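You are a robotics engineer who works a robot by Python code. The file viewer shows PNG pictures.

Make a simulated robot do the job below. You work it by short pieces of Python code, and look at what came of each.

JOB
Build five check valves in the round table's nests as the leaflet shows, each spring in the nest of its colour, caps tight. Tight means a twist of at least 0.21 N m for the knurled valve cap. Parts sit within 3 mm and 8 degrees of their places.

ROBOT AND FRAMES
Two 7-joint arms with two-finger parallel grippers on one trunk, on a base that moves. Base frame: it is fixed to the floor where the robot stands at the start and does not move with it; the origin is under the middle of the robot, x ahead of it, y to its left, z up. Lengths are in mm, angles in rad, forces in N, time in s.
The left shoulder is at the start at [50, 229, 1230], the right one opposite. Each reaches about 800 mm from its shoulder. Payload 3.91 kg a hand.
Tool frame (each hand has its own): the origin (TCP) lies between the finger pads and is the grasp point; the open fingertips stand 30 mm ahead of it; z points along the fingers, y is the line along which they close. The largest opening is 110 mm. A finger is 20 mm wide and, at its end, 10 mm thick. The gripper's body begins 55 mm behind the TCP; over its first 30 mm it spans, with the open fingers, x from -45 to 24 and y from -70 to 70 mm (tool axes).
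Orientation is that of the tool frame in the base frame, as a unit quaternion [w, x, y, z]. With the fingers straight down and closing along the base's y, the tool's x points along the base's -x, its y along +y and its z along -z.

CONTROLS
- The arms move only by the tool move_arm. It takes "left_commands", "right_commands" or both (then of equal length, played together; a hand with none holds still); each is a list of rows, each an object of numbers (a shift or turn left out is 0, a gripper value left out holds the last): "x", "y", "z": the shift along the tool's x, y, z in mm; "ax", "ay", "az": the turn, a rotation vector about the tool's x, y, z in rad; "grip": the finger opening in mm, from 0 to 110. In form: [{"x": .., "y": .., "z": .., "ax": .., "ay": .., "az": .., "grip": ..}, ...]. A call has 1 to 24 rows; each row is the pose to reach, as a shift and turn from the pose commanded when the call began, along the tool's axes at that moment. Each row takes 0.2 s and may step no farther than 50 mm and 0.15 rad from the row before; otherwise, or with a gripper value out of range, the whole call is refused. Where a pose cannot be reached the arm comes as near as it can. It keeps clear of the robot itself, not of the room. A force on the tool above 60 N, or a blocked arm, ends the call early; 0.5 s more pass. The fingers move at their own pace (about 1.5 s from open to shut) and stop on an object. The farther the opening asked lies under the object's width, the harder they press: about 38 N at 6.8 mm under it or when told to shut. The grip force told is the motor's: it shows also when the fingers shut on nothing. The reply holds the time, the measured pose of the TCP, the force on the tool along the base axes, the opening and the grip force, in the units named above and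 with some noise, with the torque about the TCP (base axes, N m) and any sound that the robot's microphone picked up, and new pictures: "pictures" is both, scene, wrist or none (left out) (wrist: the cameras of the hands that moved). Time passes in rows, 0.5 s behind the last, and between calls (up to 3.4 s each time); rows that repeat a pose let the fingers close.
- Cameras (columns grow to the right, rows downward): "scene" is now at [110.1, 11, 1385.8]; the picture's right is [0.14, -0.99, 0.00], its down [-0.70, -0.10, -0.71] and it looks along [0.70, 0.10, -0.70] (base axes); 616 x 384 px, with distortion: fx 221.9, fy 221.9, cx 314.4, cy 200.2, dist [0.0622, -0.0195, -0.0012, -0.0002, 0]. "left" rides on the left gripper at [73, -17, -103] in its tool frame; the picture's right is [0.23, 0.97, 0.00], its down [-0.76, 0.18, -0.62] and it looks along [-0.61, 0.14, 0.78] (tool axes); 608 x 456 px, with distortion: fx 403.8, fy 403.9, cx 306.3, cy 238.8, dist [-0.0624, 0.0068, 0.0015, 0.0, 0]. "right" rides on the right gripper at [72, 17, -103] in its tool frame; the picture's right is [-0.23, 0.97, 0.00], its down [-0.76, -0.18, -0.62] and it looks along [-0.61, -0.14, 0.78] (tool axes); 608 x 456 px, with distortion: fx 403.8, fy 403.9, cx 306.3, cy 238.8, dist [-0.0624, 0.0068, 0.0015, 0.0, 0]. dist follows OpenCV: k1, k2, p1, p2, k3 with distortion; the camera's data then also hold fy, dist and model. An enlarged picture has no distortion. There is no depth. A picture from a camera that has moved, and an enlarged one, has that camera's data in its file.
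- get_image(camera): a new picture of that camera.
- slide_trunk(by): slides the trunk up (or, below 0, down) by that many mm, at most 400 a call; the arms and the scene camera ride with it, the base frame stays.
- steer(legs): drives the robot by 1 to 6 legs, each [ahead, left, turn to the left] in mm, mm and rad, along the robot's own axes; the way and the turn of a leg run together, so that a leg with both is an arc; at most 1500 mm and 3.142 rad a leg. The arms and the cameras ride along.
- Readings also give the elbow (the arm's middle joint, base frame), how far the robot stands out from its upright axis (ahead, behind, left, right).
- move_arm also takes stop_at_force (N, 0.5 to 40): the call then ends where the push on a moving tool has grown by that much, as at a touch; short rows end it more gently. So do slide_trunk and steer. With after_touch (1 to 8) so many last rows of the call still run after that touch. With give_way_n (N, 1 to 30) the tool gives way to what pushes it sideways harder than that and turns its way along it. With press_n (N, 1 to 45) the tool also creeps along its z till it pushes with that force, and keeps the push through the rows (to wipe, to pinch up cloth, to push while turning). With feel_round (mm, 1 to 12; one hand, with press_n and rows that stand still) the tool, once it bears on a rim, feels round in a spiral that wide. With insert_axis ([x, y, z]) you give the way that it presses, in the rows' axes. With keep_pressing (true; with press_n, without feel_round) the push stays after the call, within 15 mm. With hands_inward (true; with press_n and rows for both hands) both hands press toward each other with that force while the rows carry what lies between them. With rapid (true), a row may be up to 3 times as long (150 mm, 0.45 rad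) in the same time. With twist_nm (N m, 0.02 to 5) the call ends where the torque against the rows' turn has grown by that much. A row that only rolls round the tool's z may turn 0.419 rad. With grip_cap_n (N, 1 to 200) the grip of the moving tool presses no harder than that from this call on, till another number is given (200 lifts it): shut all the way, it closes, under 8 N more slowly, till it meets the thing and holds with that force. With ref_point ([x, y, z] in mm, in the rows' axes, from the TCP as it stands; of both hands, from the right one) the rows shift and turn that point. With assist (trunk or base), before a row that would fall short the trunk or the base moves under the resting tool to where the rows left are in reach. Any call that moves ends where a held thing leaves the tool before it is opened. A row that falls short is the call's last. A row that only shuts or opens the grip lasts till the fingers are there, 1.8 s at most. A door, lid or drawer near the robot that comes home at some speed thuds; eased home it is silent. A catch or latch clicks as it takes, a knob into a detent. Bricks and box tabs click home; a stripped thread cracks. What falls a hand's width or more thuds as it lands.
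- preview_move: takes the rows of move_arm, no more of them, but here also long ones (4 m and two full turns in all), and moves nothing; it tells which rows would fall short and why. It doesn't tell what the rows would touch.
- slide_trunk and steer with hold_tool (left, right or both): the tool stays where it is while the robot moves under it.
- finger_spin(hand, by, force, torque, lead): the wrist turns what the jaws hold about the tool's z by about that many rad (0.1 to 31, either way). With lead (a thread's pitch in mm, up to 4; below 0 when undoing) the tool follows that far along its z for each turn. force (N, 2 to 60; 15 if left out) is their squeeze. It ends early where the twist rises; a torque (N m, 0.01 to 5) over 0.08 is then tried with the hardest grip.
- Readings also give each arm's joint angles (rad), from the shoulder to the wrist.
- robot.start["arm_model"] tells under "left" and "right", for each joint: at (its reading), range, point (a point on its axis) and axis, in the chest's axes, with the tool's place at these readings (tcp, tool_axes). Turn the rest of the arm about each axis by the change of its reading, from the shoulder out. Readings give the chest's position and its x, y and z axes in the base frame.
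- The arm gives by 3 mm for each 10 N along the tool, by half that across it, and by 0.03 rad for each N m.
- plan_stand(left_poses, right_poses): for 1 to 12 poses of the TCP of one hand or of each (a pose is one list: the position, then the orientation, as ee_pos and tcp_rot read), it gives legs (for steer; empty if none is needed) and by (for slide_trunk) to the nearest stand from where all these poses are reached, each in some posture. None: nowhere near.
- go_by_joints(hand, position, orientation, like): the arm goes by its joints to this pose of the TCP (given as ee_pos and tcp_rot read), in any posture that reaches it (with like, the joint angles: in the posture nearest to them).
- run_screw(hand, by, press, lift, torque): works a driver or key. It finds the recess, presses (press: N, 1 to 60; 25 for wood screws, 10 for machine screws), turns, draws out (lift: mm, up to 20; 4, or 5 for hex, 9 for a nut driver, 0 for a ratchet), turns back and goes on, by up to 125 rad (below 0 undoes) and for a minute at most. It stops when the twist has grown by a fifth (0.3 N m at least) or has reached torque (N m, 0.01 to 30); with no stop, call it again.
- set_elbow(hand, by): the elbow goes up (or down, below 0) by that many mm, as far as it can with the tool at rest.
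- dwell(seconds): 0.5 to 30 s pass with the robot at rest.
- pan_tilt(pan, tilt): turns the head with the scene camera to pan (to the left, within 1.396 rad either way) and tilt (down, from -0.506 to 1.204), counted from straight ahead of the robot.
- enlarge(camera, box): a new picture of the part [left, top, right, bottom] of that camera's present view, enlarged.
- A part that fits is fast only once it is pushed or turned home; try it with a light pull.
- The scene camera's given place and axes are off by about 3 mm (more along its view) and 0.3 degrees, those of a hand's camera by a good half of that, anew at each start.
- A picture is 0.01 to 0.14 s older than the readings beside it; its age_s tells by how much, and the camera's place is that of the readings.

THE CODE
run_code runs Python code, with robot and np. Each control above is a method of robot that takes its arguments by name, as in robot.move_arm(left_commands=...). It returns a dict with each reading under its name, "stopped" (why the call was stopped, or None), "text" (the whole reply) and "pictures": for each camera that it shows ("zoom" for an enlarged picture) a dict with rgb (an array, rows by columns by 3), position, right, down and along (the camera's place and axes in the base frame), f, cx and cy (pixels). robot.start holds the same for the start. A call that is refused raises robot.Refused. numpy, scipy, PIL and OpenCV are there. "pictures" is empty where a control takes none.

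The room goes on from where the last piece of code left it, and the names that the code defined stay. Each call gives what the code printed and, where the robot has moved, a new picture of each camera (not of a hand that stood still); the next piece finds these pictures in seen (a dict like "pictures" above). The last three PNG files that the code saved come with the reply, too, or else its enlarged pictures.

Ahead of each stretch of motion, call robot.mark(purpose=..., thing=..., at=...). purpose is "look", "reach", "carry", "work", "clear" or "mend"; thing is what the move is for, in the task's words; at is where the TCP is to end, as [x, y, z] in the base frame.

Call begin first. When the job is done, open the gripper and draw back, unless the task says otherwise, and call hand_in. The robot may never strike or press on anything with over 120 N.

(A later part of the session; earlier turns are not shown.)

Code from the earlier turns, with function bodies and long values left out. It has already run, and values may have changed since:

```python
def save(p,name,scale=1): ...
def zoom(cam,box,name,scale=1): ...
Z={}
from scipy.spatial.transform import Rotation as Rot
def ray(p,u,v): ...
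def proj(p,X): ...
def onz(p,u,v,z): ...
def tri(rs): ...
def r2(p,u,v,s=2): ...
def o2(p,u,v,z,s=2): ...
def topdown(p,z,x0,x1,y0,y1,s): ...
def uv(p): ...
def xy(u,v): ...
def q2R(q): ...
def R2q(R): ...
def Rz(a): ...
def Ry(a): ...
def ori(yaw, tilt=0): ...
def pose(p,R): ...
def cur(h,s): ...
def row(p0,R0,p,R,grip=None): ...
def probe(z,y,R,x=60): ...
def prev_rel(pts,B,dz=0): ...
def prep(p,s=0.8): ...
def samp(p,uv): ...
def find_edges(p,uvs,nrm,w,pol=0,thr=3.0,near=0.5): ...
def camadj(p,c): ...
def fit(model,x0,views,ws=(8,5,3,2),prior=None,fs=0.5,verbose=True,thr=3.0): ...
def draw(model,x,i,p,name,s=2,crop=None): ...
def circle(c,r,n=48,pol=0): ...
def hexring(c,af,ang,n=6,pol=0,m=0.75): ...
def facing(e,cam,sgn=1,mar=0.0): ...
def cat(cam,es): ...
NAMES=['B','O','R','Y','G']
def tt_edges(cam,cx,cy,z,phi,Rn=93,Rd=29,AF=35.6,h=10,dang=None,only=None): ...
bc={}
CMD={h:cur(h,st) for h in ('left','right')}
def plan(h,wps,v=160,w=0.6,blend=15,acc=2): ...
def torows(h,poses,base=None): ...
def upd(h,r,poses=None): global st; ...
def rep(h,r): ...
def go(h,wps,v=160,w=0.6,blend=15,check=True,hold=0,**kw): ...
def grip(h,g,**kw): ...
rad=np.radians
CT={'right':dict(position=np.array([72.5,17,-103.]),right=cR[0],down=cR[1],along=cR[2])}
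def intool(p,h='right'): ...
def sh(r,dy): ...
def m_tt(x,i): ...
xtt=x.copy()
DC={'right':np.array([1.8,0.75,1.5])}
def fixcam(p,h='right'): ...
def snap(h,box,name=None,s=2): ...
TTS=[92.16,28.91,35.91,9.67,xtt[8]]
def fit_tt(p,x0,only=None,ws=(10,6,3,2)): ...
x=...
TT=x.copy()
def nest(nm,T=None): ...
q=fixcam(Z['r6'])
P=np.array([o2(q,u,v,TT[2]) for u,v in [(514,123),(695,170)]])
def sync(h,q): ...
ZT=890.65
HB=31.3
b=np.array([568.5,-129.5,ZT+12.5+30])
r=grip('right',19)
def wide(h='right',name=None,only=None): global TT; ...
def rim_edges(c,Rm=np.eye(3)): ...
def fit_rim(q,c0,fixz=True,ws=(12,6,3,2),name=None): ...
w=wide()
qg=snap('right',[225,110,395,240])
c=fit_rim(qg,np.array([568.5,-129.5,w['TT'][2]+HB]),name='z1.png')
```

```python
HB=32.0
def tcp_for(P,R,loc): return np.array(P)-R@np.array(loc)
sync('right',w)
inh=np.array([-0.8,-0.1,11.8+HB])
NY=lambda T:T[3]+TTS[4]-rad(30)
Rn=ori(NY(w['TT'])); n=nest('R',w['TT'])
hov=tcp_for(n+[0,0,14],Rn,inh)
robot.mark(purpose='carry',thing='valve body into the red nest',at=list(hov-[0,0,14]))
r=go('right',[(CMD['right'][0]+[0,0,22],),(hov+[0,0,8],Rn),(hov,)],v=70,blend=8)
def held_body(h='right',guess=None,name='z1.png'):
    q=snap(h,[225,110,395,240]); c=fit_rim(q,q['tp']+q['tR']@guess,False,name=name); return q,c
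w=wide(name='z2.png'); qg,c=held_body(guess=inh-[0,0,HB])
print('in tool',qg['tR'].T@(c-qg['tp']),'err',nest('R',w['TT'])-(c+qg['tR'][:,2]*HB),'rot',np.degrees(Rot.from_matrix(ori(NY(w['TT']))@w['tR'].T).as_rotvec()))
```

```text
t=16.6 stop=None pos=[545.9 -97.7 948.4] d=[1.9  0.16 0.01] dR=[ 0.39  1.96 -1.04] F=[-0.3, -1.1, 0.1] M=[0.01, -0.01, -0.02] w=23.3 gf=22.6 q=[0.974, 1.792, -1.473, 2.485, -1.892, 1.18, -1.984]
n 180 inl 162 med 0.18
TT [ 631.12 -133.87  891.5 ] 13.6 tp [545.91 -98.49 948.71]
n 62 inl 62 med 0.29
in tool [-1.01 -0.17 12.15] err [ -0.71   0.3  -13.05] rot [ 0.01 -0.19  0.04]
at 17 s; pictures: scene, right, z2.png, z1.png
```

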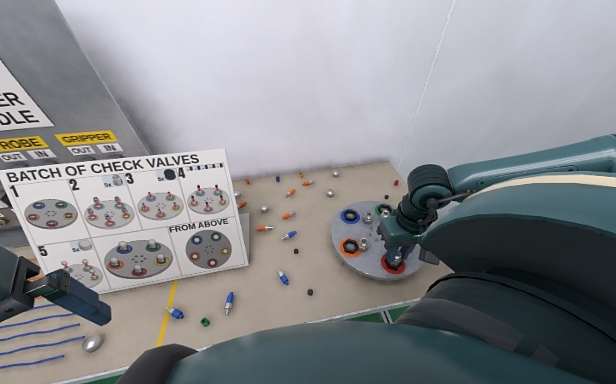

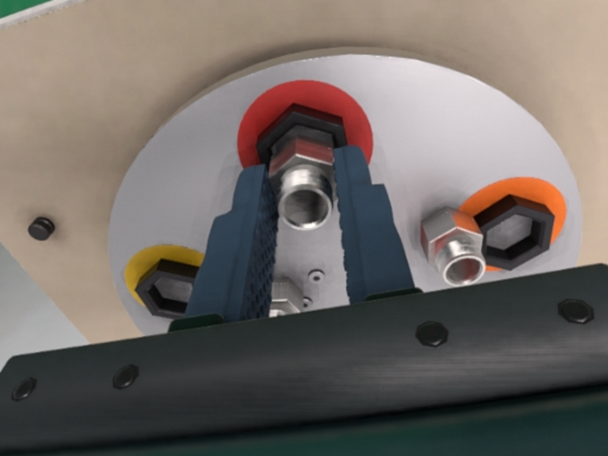

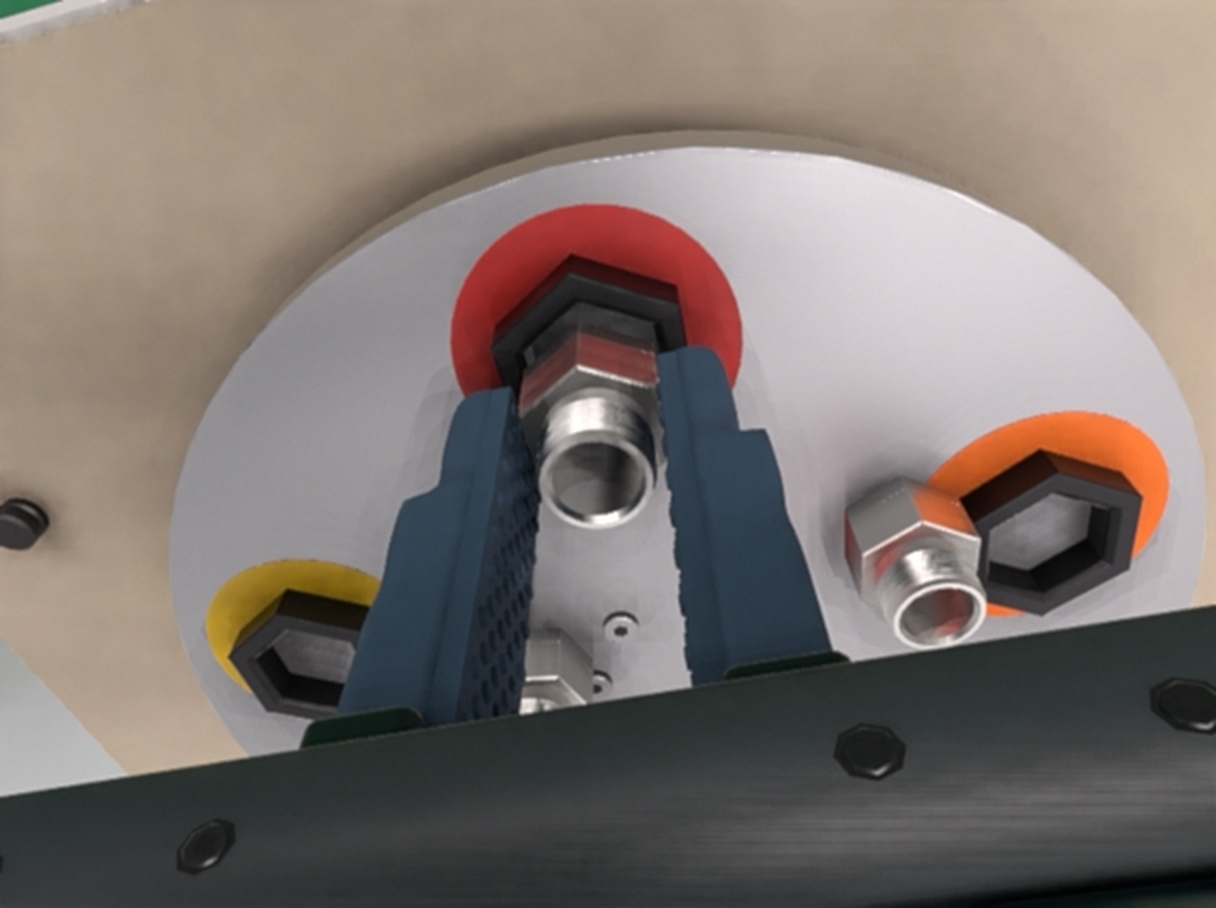

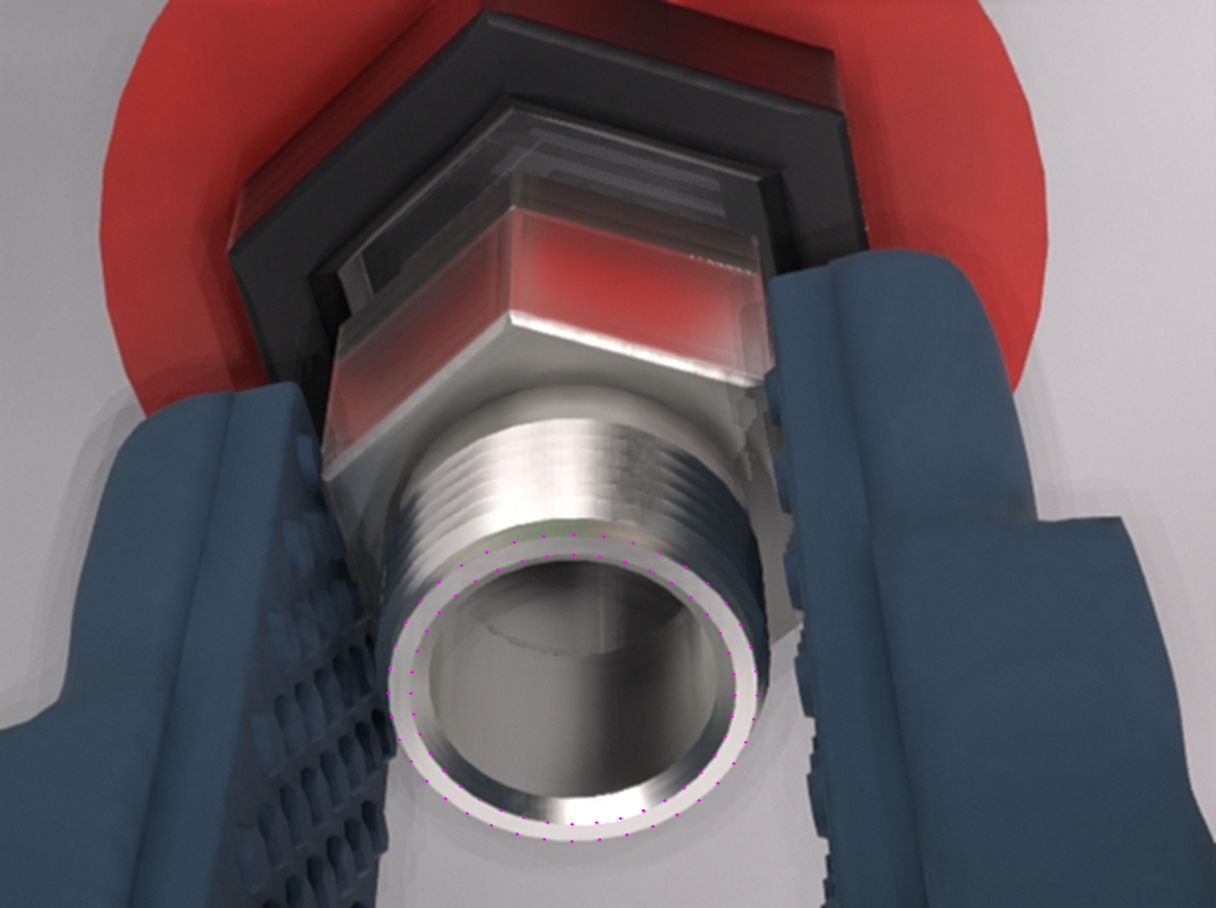

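```python
def seat_body(nm,w,c,qg):
    sync('right',w); loc=qg['tR'].T@(c-qg['tp'])+[0,0,HB]; Rn=ori(NY(w['TT'])); n=nest(nm,w['TT'])
    e=tcp_for(n,Rn,loc)
    r=go('right',[(e+[0,0,11.5],Rn,None,10),(e+[0,0,2],None,None,20),(e-[0,0,1],None,None,8)],blend=0,stop_at_force=4)
    print('left to go',cur('right',r)[0]-e); return r
r=seat_body('R',w,c,qg)
w=wide(); qg,c=held_body(guess=inh-[0,0,HB])
print('in tool',qg['tR'].T@(c-qg['tp']),'err',nest('R',w['TT'])-(c+qg['tR'][:,2]*HB))
```

```text
t=18.2 stop=None pos=[545.9 -99.1 935.3] d=[ 0.85 -0.9   0.65] dR=[ 0.  0. -0.] F=[-0.6, -0.2, 0.3] M=[-0.01, -0.01, 0.03] w=23.3 gf=22.4 q=[0.946, 1.772, -1.503, 2.47, -1.944, 1.145, -1.965]
left to go [ 0.85 -0.9  -0.35]
n 154 inl 142 med 0.2
TT [ 631.01 -134.21  890.88] 13.62 tp [544.96 -98.56 934.6 ]
n 57 inl 53 med 0.28
in tool [-1.07 -0.17 12.18] err [-0.11  0.09  0.46]
at 18 s; pictures: scene, right, z1.png
```

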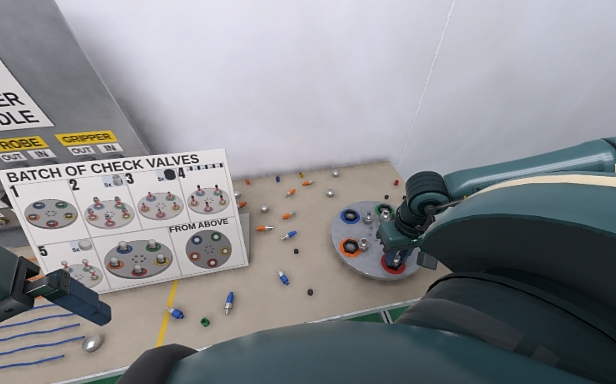

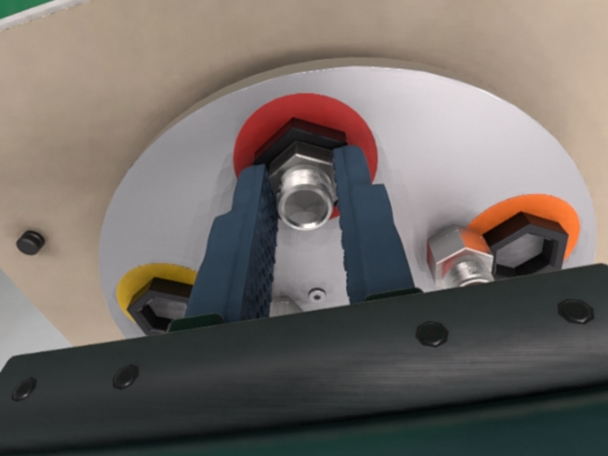

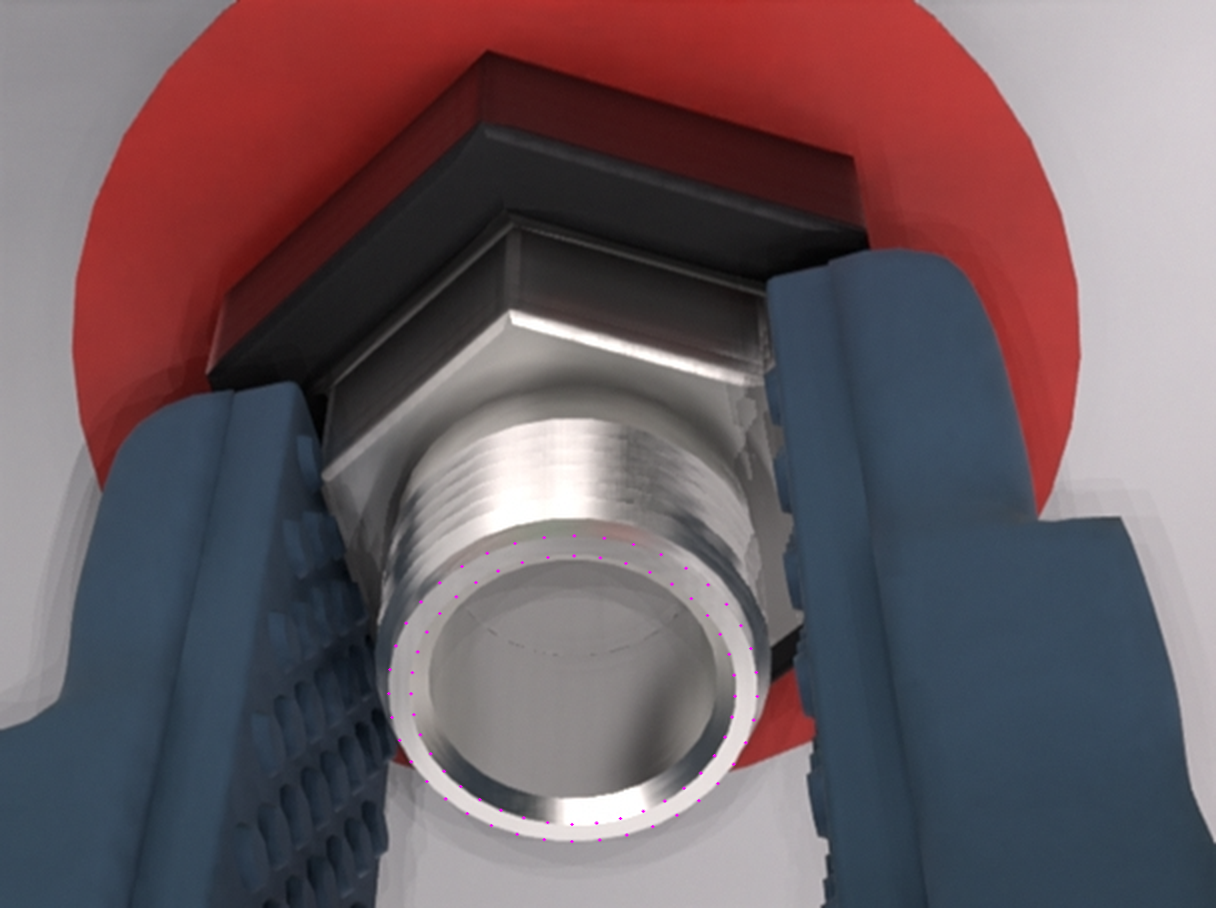

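```python
TREF=np.array([630.9,-134.0,890.8]); ZT=TREF[2]
def shiftq(q,d):
    q['position']=q['position']+d; q['tp']=q['tp']+d; return q
def wide(h='right',name=None,only=None,box=(40,0,580,330)):
    global TT
    q=snap(h,box,name); x,m=fit_tt(q,np.r_[TREF,TT[3]],only=only,ws=(10,6,3,2)); d=TREF-x[:3]
    shiftq(q,d); q['d']=d; TT=np.r_[TREF,x[3]]; q['TT']=TT.copy(); q['m']=m
    print('shift',d,'phi',np.degrees(x[3]).round(2),'tp',q['tp'],'vs cmd',q['tp']-CMD[h][0]); return q
def near(w,P,half=75,name=None,h='right'):
    # enlarged picture round a world point, in the frame of the wide one
    full=dict(w); full.update(f=403.8,fy=403.9,cx=306.3,cy=238.8,dist=[-0.0624,0.0068,0.0015,0,0]); u,v=proj(full,P)[0]
    u=np.clip(u,half,608-half); v=np.clip(v,half*.75,456-half*.75)
    q=snap(h,[u-half,v-half*.75,u+half,v+half*.75],name); return shiftq(q,w['tp']-q['tp'])
def body_edges(cam,c,ang):
    es=rim_edges(np.array([c[0],c[1],ZT+HB]))
    es.append(facing(hexring(np.array([c[0],c[1],ZT+18.0]),23.2,ang,8,0),cam,1,-0.15))
    return es
def fit_body(q,c,ang,name='z1.png'):
    c=fit_rim(q,np.array([c[0],c[1],ZT+HB]),ws=(16,8,3,2))
    def m(x,i): return cat(q,[facing(hexring(np.array([c[0],c[1],ZT+18.0]),x[1],x[0],10,0),q,1,-0.1)])
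    x=fit(m,[ang,23.4],[q],ws=(6,4,3),prior=lambda y:np.array([(y[1]-23.4)*2]))
    draw(lambda y,i:cat(q,body_edges(q,c,x[0])),x,0,q,name); print('body',c,np.degrees(x[0]).round(2),x[1].round(2)); return c,x[0]
BC={k:v+np.array([-1.5,1.0,0]) for k,v in bc.items()}
w=wide(); sync('right',w)
def to_body(nm,yaw):
    p=CMD['right'][0]; t=np.array([BC[nm][0],BC[nm][1],ZT+74])
    robot.mark(purpose='reach',thing='next valve body',at=[t[0],t[1],ZT+43])
    go('right',[(np.array([p[0],p[1],ZT+80]),),(t+[0,0,6],ori(rad(yaw))),(t,)],v=110,blend=10)
    w=wide(); q=near(w,np.r_[BC[nm][:2],ZT+22]); c,a=fit_body(q,BC[nm],rad(yaw+30)); return w,c,a
robot.mark(purpose='clear',thing='valve body in the red nest',at=list(CMD['right'][0]))
grip('right',33)
w,c,a=to_body('Y',-1)
```

```text
n 153 inl 142 med 0.2
shift [-0.1   0.22 -0.08] phi 13.61 tp [544.86 -98.34 934.52] vs cmd [-0.19 -0.15 -0.14]
t=18.8 stop=None pos=[544.2 -98.7 933.5] d=[-0.66 -0.36 -1.02] dR=[ 1.71  0.4  -0.76] F=[-0.1, 0.1, 0.0] M=[0.0, -0.01, 0.02] w=32.1 gf=0.1 q=[0.942, 1.768, -1.504, 2.468, -1.95, 1.143, -1.963]
t=20.6 stop=None pos=[ 607.  -161.4  963.5] d=[-0.94  0.02 -1.3 ] dR=[-0.03 -4.    3.45] F=[-0.7, -0.3, -0.1] M=[-0.01, -0.01, 0.04] w=32.1 gf=0.1 q=[0.995, 1.749, -1.335, 2.206, -1.695, 1.241, -2.637]
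n 180 inl 171 med 0.14
shift [ 0.33 -0.3  -0.57] phi 13.61 tp [ 607.04 -161.01  964.69] vs cmd [-0.9   0.41 -0.11]
n 72 inl 72 med 0.34
n 27 inl 27 med 0.15
body [ 607.69 -161.31  922.8 ] 28.94 24.03
at 21 s; pictures: scene, right, z1.png
```

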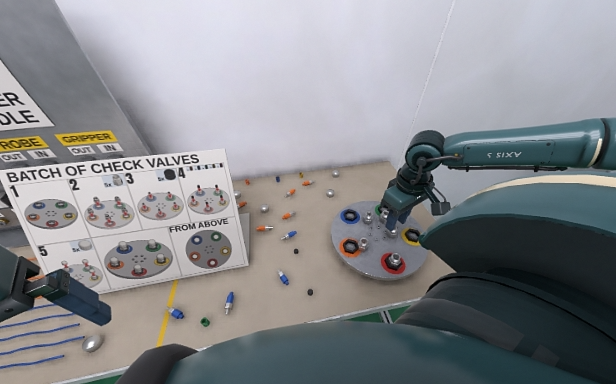

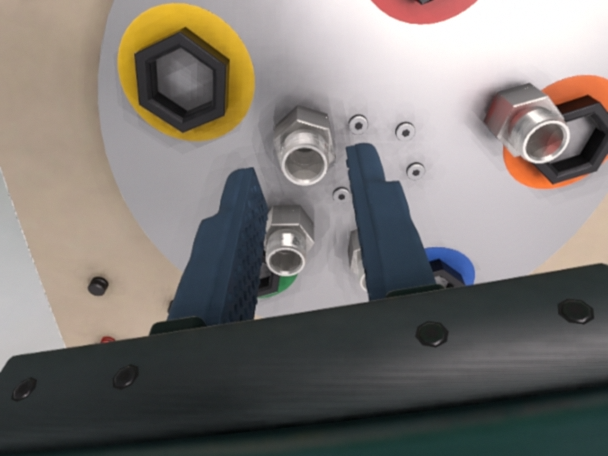

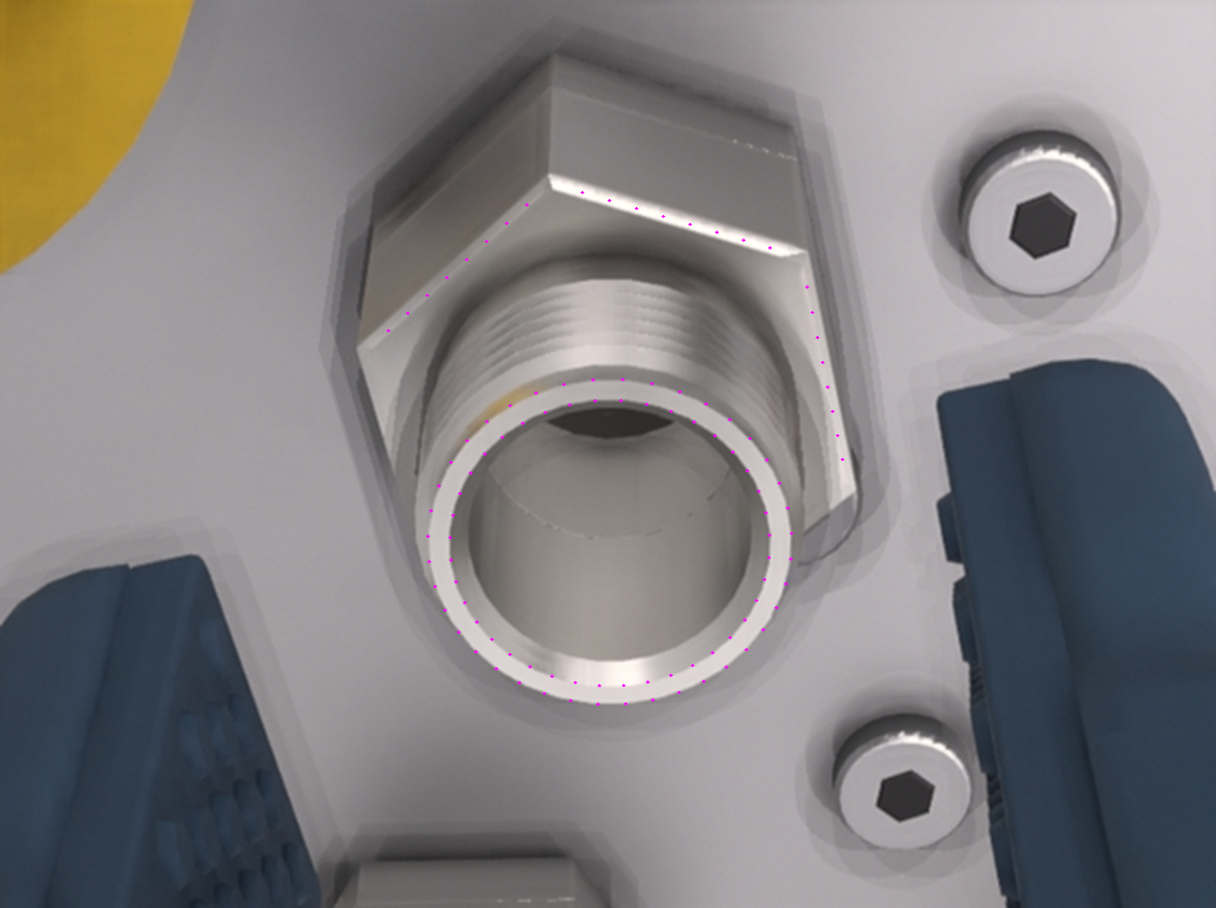

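```python
def take_body(nm,w,c,a):
    sync('right',w); R=ori(a-rad(30)); b=np.array([c[0],c[1],ZT+43.2])-R@np.array([0,-0.15,0])
    robot.mark(purpose='reach',thing='valve body',at=list(b))
    r=go('right',[(b+[0,0,16],R),(b,)],v=25,blend=4,stop_at_force=6); assert not r['stopped']
    r=grip('right',19); assert 22<r['right_grip_width']<24.5
    loc=np.array([0,-0.15,43.2]); Rn=ori(NY(TT)); hov=tcp_for(nest(nm)+[0,0,14],Rn,loc)
    robot.mark(purpose='carry',thing='valve body into its nest',at=list(hov-[0,0,14]))
    r=go('right',[(b+[0,0,22],),(hov+[0,0,8],Rn),(hov,)],v=70,blend=8)
    w=wide(); qg=shiftq(snap('right',[225,110,395,240]),w['d']); c=fit_rim(qg,qg['tp']+qg['tR']@(loc-[0,0,HB]),False,ws=(20,10,4,2),name='z1.png')
    print('in tool',qg['tR'].T@(c-qg['tp']),'err',nest(nm)-(c+qg['tR'][:,2]*HB),'rot',np.degrees(Rot.from_matrix(ori(NY(TT))@w['tR'].T).as_rotvec()))
    return w,c,qg
w,c,qg=take_body('Y',w,c,a)
```

```text
t=22.6 stop=None pos=[ 608.  -161.5  934.2] d=[ 0.31 -0.34  0.2 ] dR=[ 6.   -0.06  2.47] F=[0.3, -0.2, -0.7] M=[-0.02, -0.01, -0.01] w=32.1 gf=0.1 q=[0.944, 1.703, -1.384, 2.162, -1.751, 1.164, -2.621]
t=23.7 stop=None pos=[ 608.1 -161.5  934.1] d=[ 0.41 -0.34  0.1 ] dR=[ 0.06  6.   -1.53] F=[1.0, -1.1, 0.6] M=[-0.04, 0.0, 0.01] w=23.6 gf=22.6 q=[0.942, 1.698, -1.381, 2.164, -1.758, 1.176, -2.615]
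t=25.7 stop=None pos=[ 571.6 -204.1  947.3] d=[ 0.36 -0.05 -0.7 ] dR=[0.78 3.92 1.76] F=[-0.9, 0.3, -1.2] M=[0.01, -0.02, 0.01] w=23.6 gf=22.3 q=[0.969, 1.887, -1.435, 2.168, -1.67, 1.11, -2.435]
n 88 inl 77 med 0.17
shift [ 2.02 -0.3   0.11] phi 13.62 tp [ 571.67 -204.3   947.66] vs cmd [ 0.43 -0.25 -0.34]
n 48 inl 44 med 0.27
in tool [ 0.33 -0.15 11.37] err [  0.05   0.1  -13.49] rot [-0.02 -0.22 -0.08]
at 26 s; pictures: scene, right, z1.png
```

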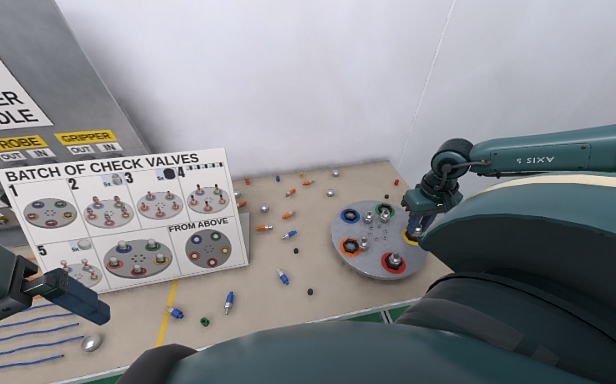

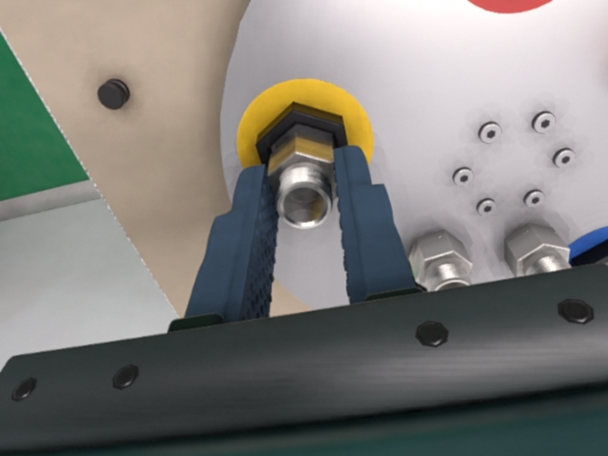

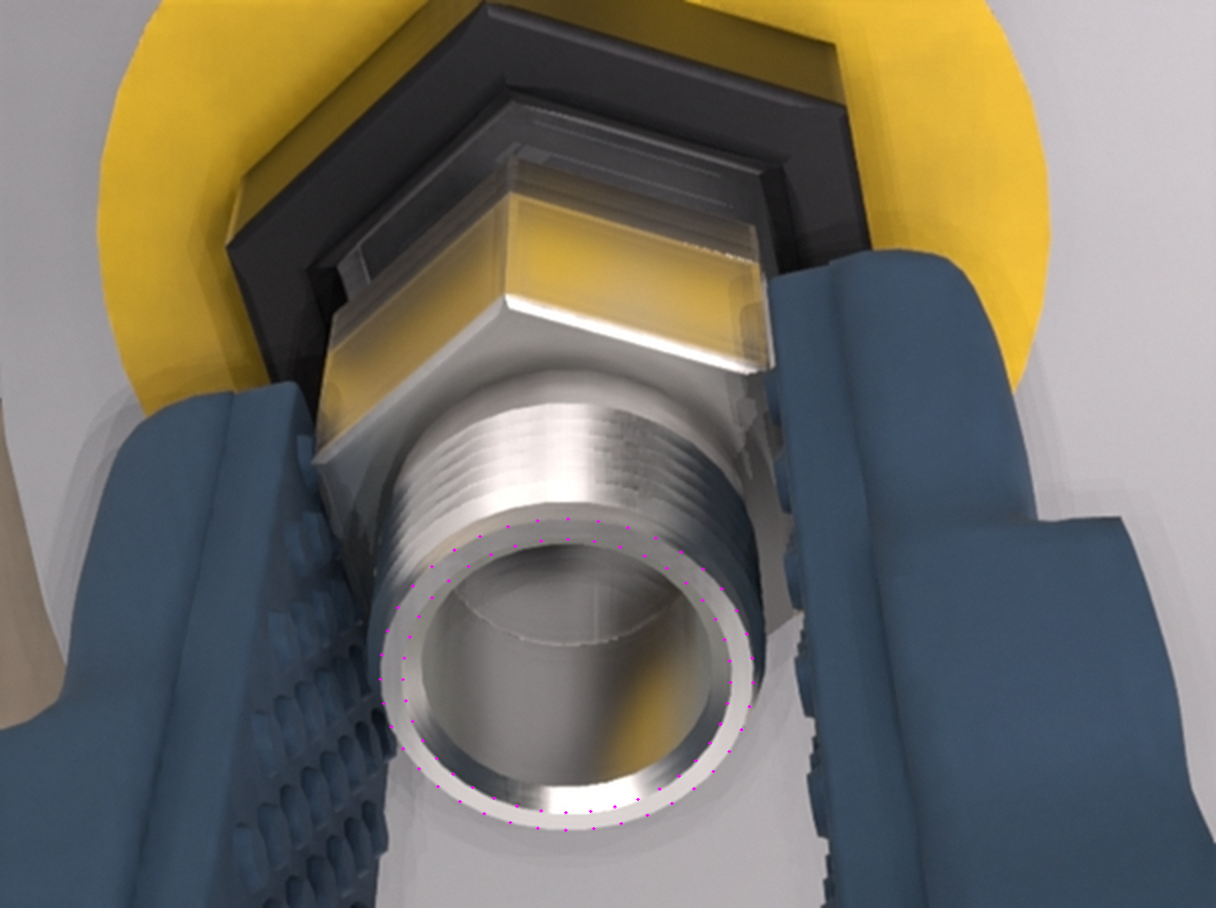

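```python
def finish_body(nm,w,c,qg):
    r=seat_body(nm,w,c,qg); loc=qg['tR'].T@(c-qg['tp'])
    w=wide(); e=nest(nm)-(w['tp']+w['tR']@(loc+[0,0,HB])); print('seat err',e)
    assert np.hypot(e[0],e[1])<1.2 and abs(e[2])<1.2
    sync('right',w)
    robot.mark(purpose='clear',thing='valve body in its nest',at=list(CMD['right'][0])); grip('right',34)
finish_body('Y',w,c,qg)
w,c,a=to_body('G',-43)
```

```text
t=27.4 stop=None pos=[ 571.7 -203.5  933.7] d=[0.15 0.69 0.53] dR=[ 2.74  3.53 -6.62] F=[-0.5, -0.7, 0.8] M=[-0.03, 0.03, 0.0] w=23.6 gf=22.2 q=[0.949, 1.862, -1.459, 2.15, -1.698, 1.073, -2.412]
left to go [ 0.15  0.69 -0.47]
n 90 inl 77 med 0.2
shift [-0.05  0.32 -1.7 ] phi 13.48 tp [ 572.07 -204.    933.51] vs cmd [0.51 0.19 0.34]
seat err [-0.55 -0.05  0.66]
t=28.0 stop=None pos=[ 571.8 -203.5  933.6] d=[-0.27  0.5   0.09] dR=[2.77 0.33 1.62] F=[0.0, -0.6, 0.1] M=[0.0, -0.02, 0.01] w=33.6 gf=0.1 q=[0.949, 1.862, -1.459, 2.15, -1.698, 1.073, -2.41]
t=29.8 stop=None pos=[ 654.6 -183.2  964.6] d=[-1.25 -0.39 -0.2 ] dR=[0.   0.   3.22] F=[0.8, 0.0, 0.7] M=[-0.01, 0.0, 0.01] w=33.6 gf=0.0 q=[0.99, 1.623, -1.253, 2.012, -1.658, 1.319, -1.988]
n 208 inl 198 med 0.16
shift [ 0.48 -0.02 -1.11] phi 13.52 tp [ 655.01 -182.62  965.44] vs cmd [-0.85  0.2   0.64]
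n 73 inl 72 med 0.34
n 28 inl 28 med 0.14
body [ 655.37 -182.6   922.8 ] -12.47 24.03
at 30 s; pictures: scene, right, z1.png
```

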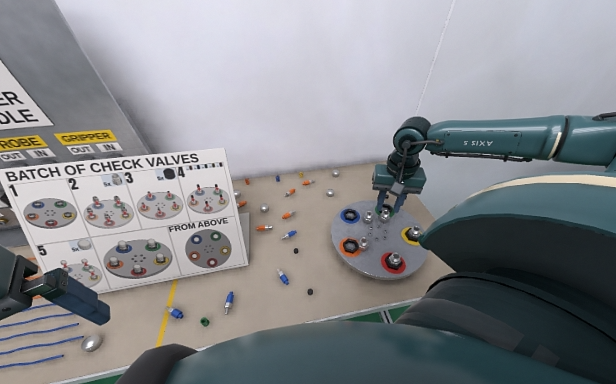

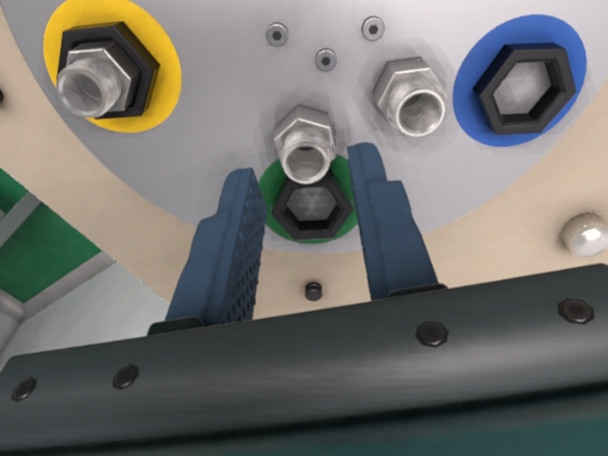

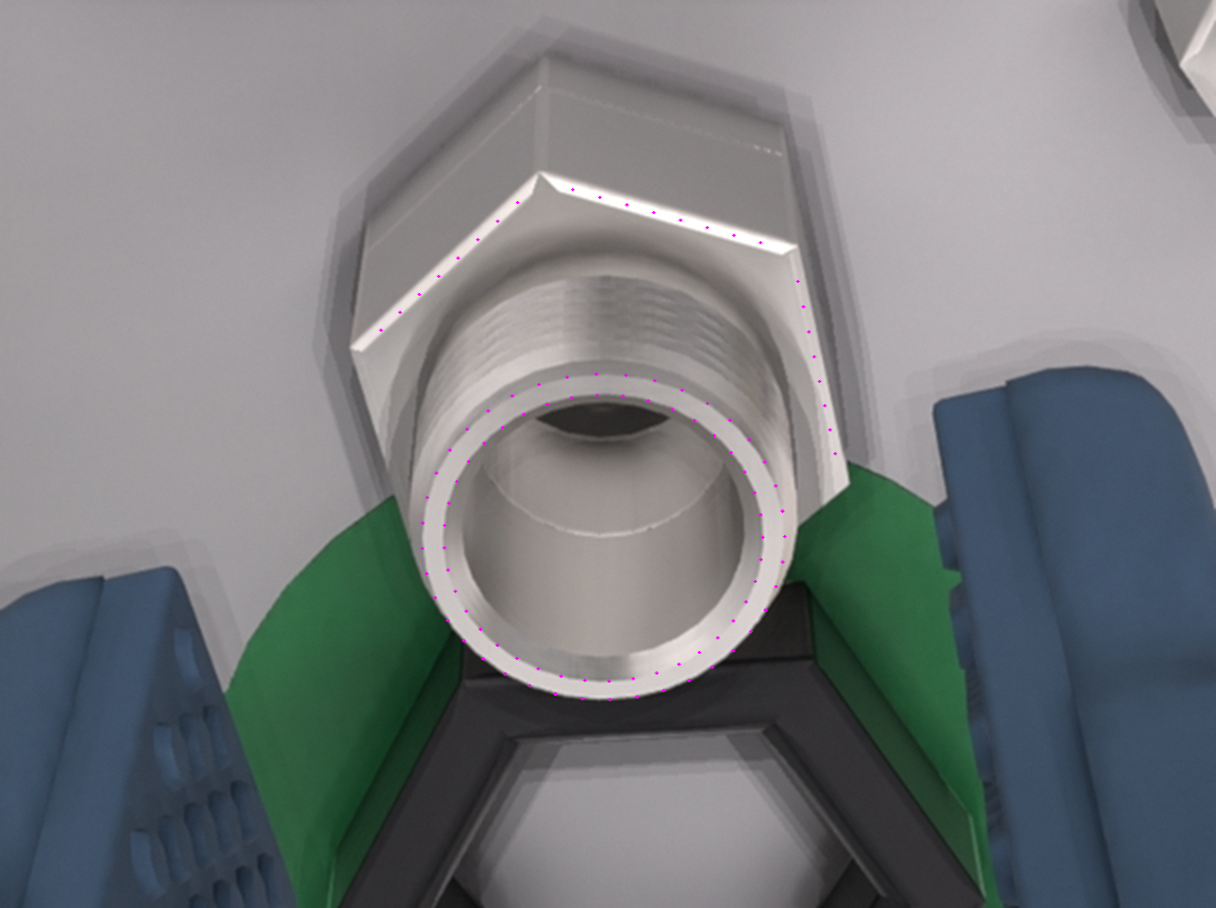

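```python
def lined(nm,c,qg):
    e=nest(nm)-(c+qg['tR'][:,2]*HB); l=qg['tR'].T@(c-qg['tp'])
    return np.hypot(e[0],e[1])<2 and -15.5<e[2]<-12 and abs(l[1])<0.6 and abs(l[0])<2
w,c,qg=take_body('G',w,c,a)
assert lined('G',c,qg)
finish_body('G',w,c,qg)
w,c,a=to_body('B',-18)
```

```text
t=31.7 stop=None pos=[ 656.3 -181.6  933.9] d=[ 0.83  0.89 -0.1 ] dR=[ 1.86 -0.72  4.7 ] F=[0.5, 0.4, -0.3] M=[0.01, 0.0, 0.01] w=33.6 gf=0.1 q=[0.937, 1.588, -1.295, 1.981, -1.709, 1.237, -1.986]
t=32.5 stop=None pos=[ 656.2 -181.6  933.9] d=[ 0.73  0.89 -0.1 ] dR=[ 1.86 -0.72  4.7 ] F=[-0.5, 1.2, 0.5] M=[-0.01, 0.0, -0.01] w=23.7 gf=22.3 q=[0.937, 1.588, -1.295, 1.981, -1.709, 1.237, -1.986]
t=34.3 stop=None pos=[ 677.6 -212.8  946.7] d=[-1.54 -0.37 -1.3 ] dR=[ 3.92 -0.78  1.37] F=[0.2, 0.1, -0.3] M=[0.01, -0.02, 0.01] w=23.8 gf=22.6 q=[0.956, 1.557, -1.237, 1.84, -1.651, 1.299, -2.457]
n 105 inl 100 med 0.18
shift [ 1.53 -0.09 -1.37] phi 13.58 tp [ 679.62 -212.47  947.53] vs cmd [ 0.49 -0.04 -0.47]
n 48 inl 48 med 0.27
in tool [-0.4  -0.05 10.99] err [ -0.91  -0.1  -13.74] rot [-0.34  0.15 -0.07]
t=35.9 stop=None pos=[ 678.8 -212.6  933.9] d=[-0.02 -0.29  1.11] dR=[0.78 3.92 0.26] F=[0.1, 0.9, 0.3] M=[0.05, -0.01, -0.01] w=23.8 gf=22.1 q=[0.934, 1.541, -1.253, 1.827, -1.672, 1.269, -2.449]
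left to go [-0.02 -0.29  0.11]
n 88 inl 84 med 0.16
shift [ 1.06  0.14 -0.13] phi 13.65 tp [ 679.02 -212.37  933.58] vs cmd [ 0.2  -0.06  0.79]
seat err [0.02 0.3  0.21]
t=36.5 stop=None pos=[ 677.  -212.9  932.5] d=[-2.02 -0.53 -1.08] dR=[5.02 1.03 0.74] F=[-0.5, -0.4, 0.7] M=[0.04, -0.01, 0.0] w=33.2 gf=0.1 q=[0.932, 1.539, -1.255, 1.826, -1.674, 1.267, -2.449]
t=38.3 stop=None pos=[ 676.8 -141.8  963.6] d=[-1.77 -0.1  -1.2 ] dR=[-0.94 -5.92  0.96] F=[-0.3, 1.3, 0.9] M=[0.02, -0.04, 0.0] w=33.2 gf=0.1 q=[0.984, 1.489, -1.22, 2.026, -1.721, 1.377, -2.285]
n 137 inl 131 med 0.16
shift [1.25 0.75 0.08] phi 13.62 tp [ 677.97 -140.9   964.31] vs cmd [-0.6   0.8  -0.49]
n 73 inl 73 med 0.33
n 26 inl 26 med 0.16
body [ 678.87 -141.47  922.8 ] 12.16 24.06
at 38 s; pictures: scene, right, z1.png
```

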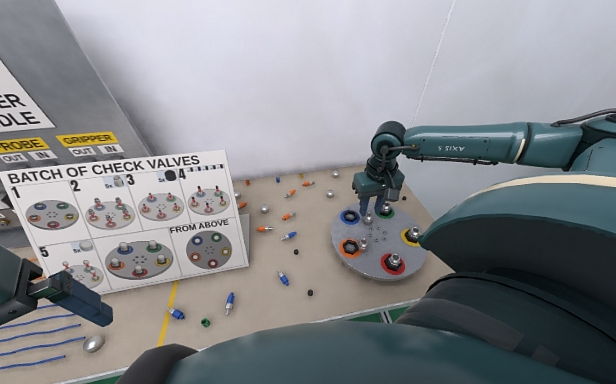

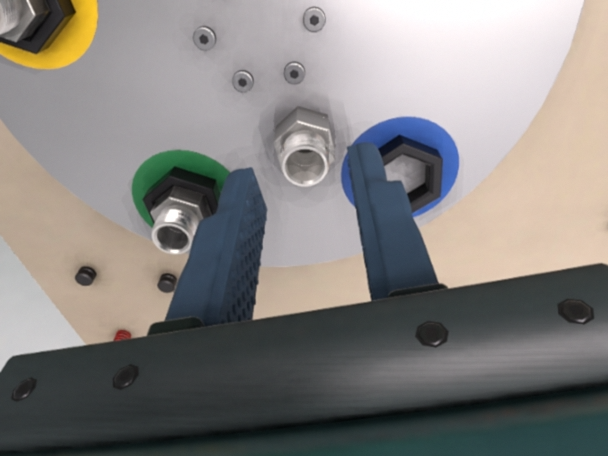

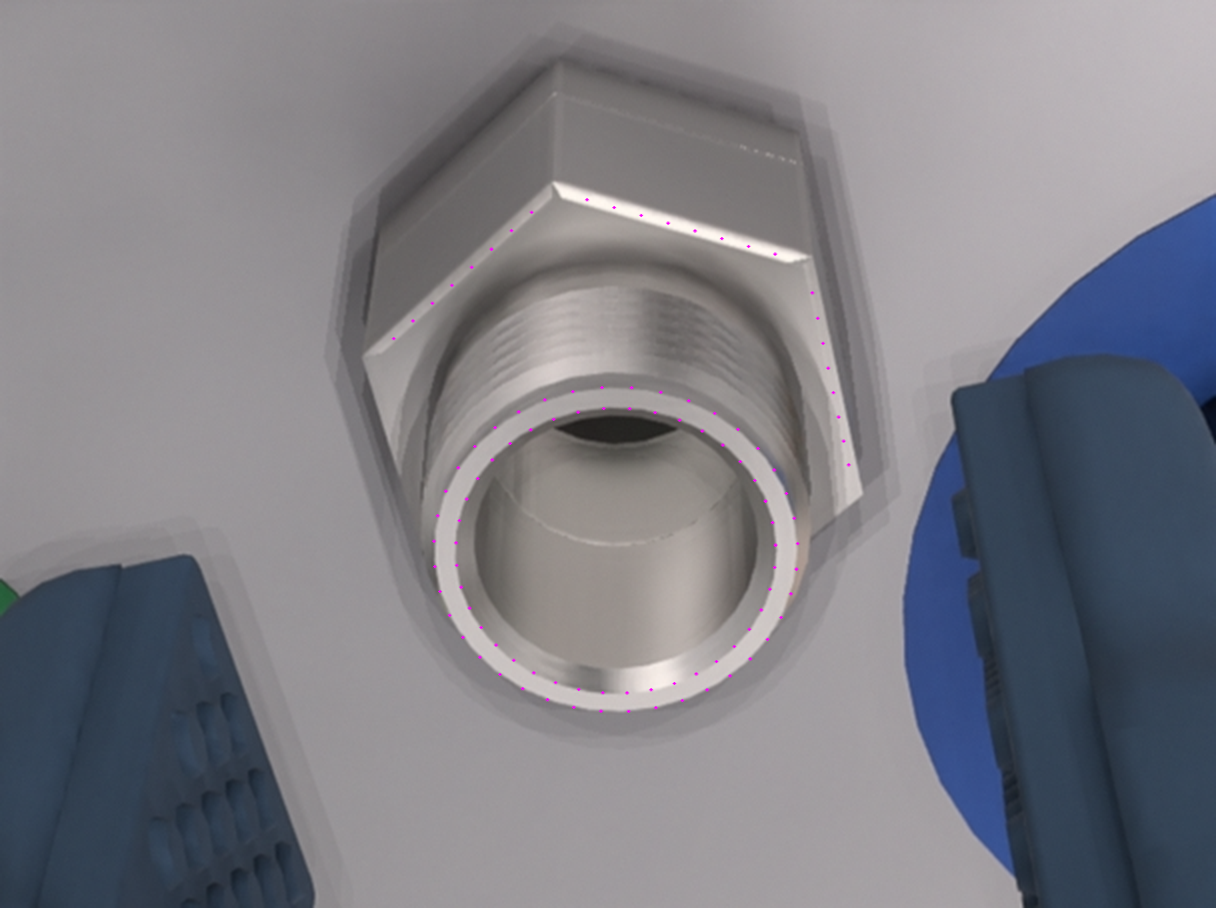

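```python
w,c,qg=take_body('B',w,c,a)
assert lined('B',c,qg)
finish_body('B',w,c,qg)
w,c,a=to_body('O',-26.5)
```

```text
t=40.2 stop=None pos=[ 678.8 -141.8  934.3] d=[-0.12 -0.47  0.3 ] dR=[ 2.6   3.64 -1.76] F=[-0.1, -0.3, 0.1] M=[-0.04, 0.03, -0.01] w=33.2 gf=0.1 q=[0.93, 1.456, -1.253, 1.981, -1.763, 1.307, -2.288]
t=41.3 stop=None pos=[ 678.8 -141.7  934.3] d=[-0.12 -0.37  0.3 ] dR=[2.6  3.64 4.16] F=[0.0, -0.5, 0.0] M=[0.04, 0.01, -0.01] w=23.3 gf=22.6 q=[0.93, 1.456, -1.253, 1.981, -1.763, 1.307, -2.293]
t=43.2 stop=None pos=[ 720.2 -112.5  948.8] d=[-0.33 -0.34  0.8 ] dR=[4.31 1.18 5.46] F=[-0.9, 0.0, -0.5] M=[0.04, 0.01, -0.02] w=23.3 gf=22.1 q=[1.127, 1.311, -1.349, 1.904, -1.742, 1.41, -2.159]
n 114 inl 103 med 0.18
shift [0.91 0.73 0.24] phi 13.57 tp [ 720.88 -111.84  947.99] vs cmd [ 0.35  0.32 -0.01]
n 54 inl 49 med 0.28
in tool [-0.04 -0.05 10.47] err [ -0.47  -0.63 -14.72] rot [-0.2   0.09 -0.31]
t=44.9 stop=None pos=[ 718.1 -113.1  933.5] d=[-2.37 -0.78  1.23] dR=[-1.18  4.32 -3.84] F=[-0.1, 0.0, 2.7] M=[0.06, -0.02, 0.07] w=23.3 gf=22.3 q=[1.101, 1.299, -1.363, 1.888, -1.766, 1.379, -2.15]
left to go [-2.37 -0.78  0.23]
n 113 inl 104 med 0.19
shift [-0.15  0.36 -0.83] phi 13.57 tp [ 720.47 -112.54  932.97] vs cmd [ 0.01 -0.23  0.71]
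seat err [0.1  0.27 0.29]
t=45.7 stop=None pos=[ 720.5 -113.3  932.8] d=[ 0.03 -0.76 -0.17] dR=[ 0.31  3.92 -1.69] F=[-0.2, 0.1, 0.5] M=[0.02, 0.0, 0.02] w=33.4 gf=0.1 q=[1.098, 1.299, -1.365, 1.888, -1.768, 1.377, -2.15]
t=48.0 stop=None pos=[619.8 -68.  963.3] d=[ 0.18 -0.2  -1.5 ] dR=[-1.95  0.46  6.52] F=[-0.1, -0.4, -0.4] M=[-0.01, -0.04, 0.01] w=33.4 gf=0.1 q=[1.056, 1.51, -1.344, 2.342, -1.796, 1.389, -1.834]
n 219 inl 208 med 0.14
shift [-0.43  1.39 -1.79] phi 13.62 tp [618.09 -68.6  963.36] vs cmd [-1.52 -0.81 -1.44]
n 71 inl 71 med 0.36
n 27 inl 26 med 0.25
body [619.74 -67.27 922.8 ] 4.2 24.05
at 48 s; pictures: scene, right, z1.png
```

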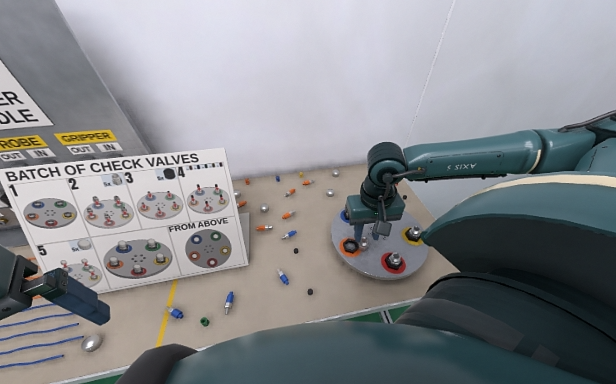

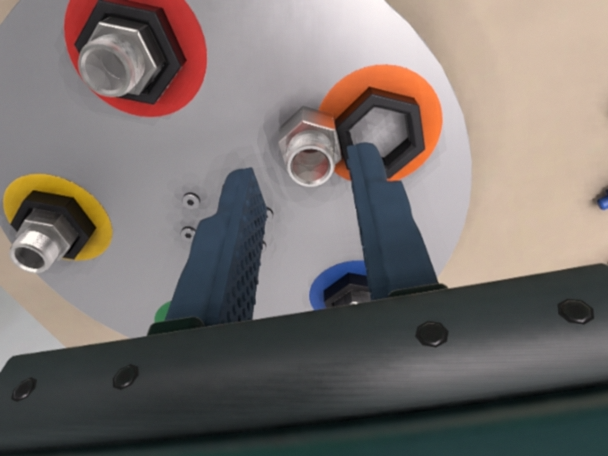

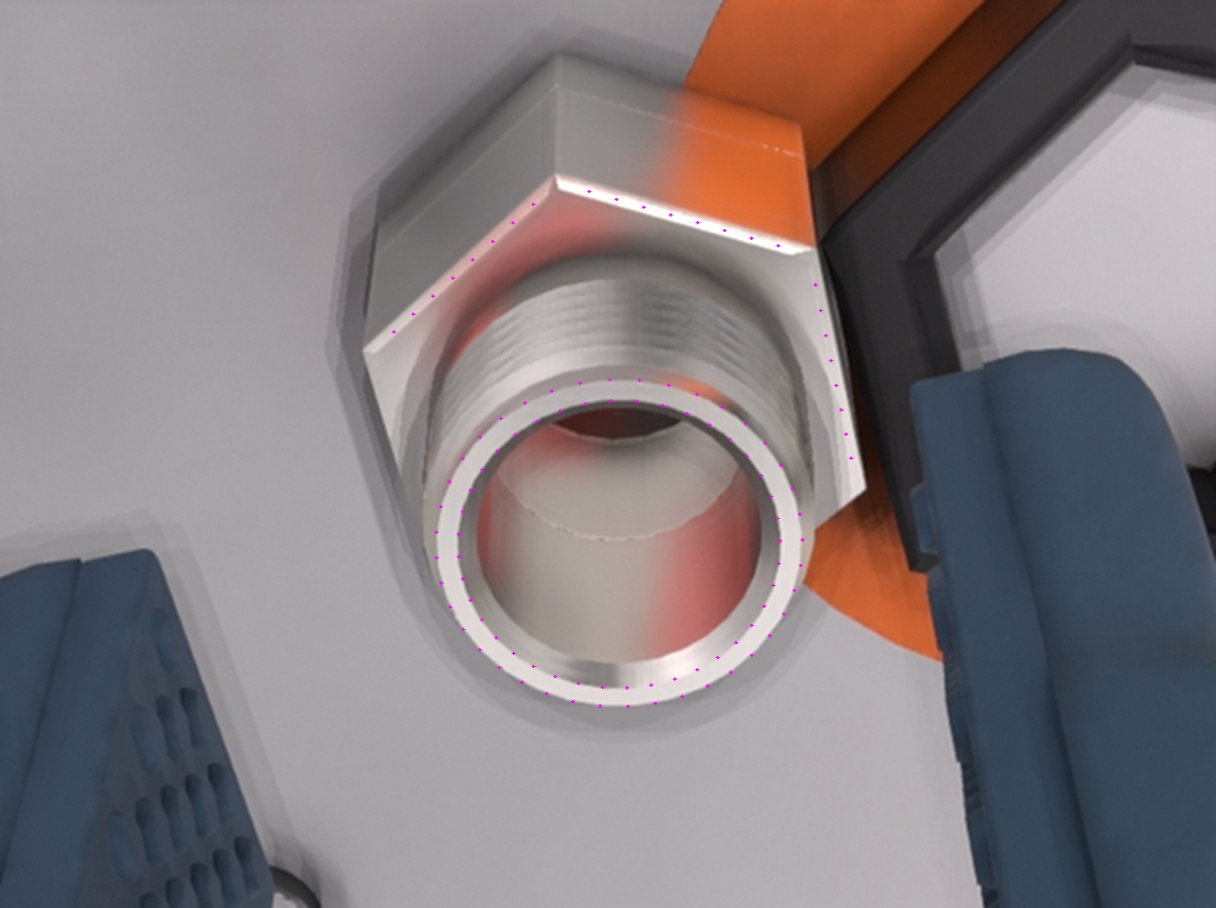

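```python
w,c,qg=take_body('O',w,c,a)
assert lined('O',c,qg)
finish_body('O',w,c,qg)
Z['s2']=snap('scene',[270,255,350,305],'z2.png')
Z['s3']=snap('scene',[325,195,435,285],'z3.png')
```

```text
t=49.9 stop=None pos=[620.1 -67.6 934.4] d=[ 0.29 -0.47  0.4 ] dR=[ 1.79  7.8  -5.69] F=[-0.5, 0.4, 0.4] M=[0.0, 0.0, 0.01] w=33.4 gf=0.1 q=[0.998, 1.468, -1.384, 2.299, -1.866, 1.33, -1.824]
t=50.6 stop=None pos=[619.  -68.5 935.3] d=[-0.81 -1.37  1.3 ] dR=[ 3.29  5.4  -5.69] F=[-1.6, -2.5, 0.9] M=[-0.07, 0.04, -0.01] w=23.3 gf=21.8 q=[0.997, 1.471, -1.382, 2.299, -1.866, 1.326, -1.826]
t=52.2 stop=None pos=[638.1 -40.3 950.3] d=[0.1  1.67 2.3 ] dR=[ 5.48  7.06 -2.38] F=[-0.1, -0.1, -2.1] M=[-0.01, 0.0, 0.01] w=23.4 gf=22.4 q=[1.035, 1.363, -1.339, 2.285, -1.836, 1.421, -1.817]
n 170 inl 162 med 0.17
shift [-0.49  1.03 -0.54] phi 13.46 tp [638.53 -40.96 948.9 ] vs cmd [0.54 1.01 0.9 ]
n 63 inl 63 med 0.29
in tool [ 0.25  0.03 11.59] err [  0.08  -1.48 -14.51] rot [-0.25 -0.26  0.25]
t=53.8 stop=stopped in row 5 (right hand): the force on the tool changed by as much as was asked; the commanded pose now lies on the row's line, as far along as the tool got pos=[639.  -42.3 941.7] d=[0. 0. 0.] dR=[0. 0. 0.] F=[-0.3, -1.0, -0.1] M=[0.0, 0.02, -0.03] w=23.4 gf=23.0 q=[1.018, 1.361, -1.347, 2.281, -1.866, 1.403, -1.813]
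left to go [ 0.59 -0.05  7.31]
n 154 inl 145 med 0.18
shift [ 0.38  0.69 -0.11] phi 13.57 tp [638.45 -42.22 941.44] vs cmd [-0.55  0.08 -0.26]
seat err [-0.3   0.02 -7.05]
Traceback (most recent call last):
  File "code33", line 4, in <module>
    finish_body('O',w,c,qg)
    ~~~~~~~~~~~^^^^^^^^^^^^
  File "code30", line 5, in finish_body
    assert np.hypot(e[0],e[1])<1.2 and abs(e[2])<1.2
           ^^^^^^^^^^^^^^^^^^^^^^^^^^^^^^^^^^^^^^^^^
AssertionError
at 54 s; pictures: scene, right, z1.png
```

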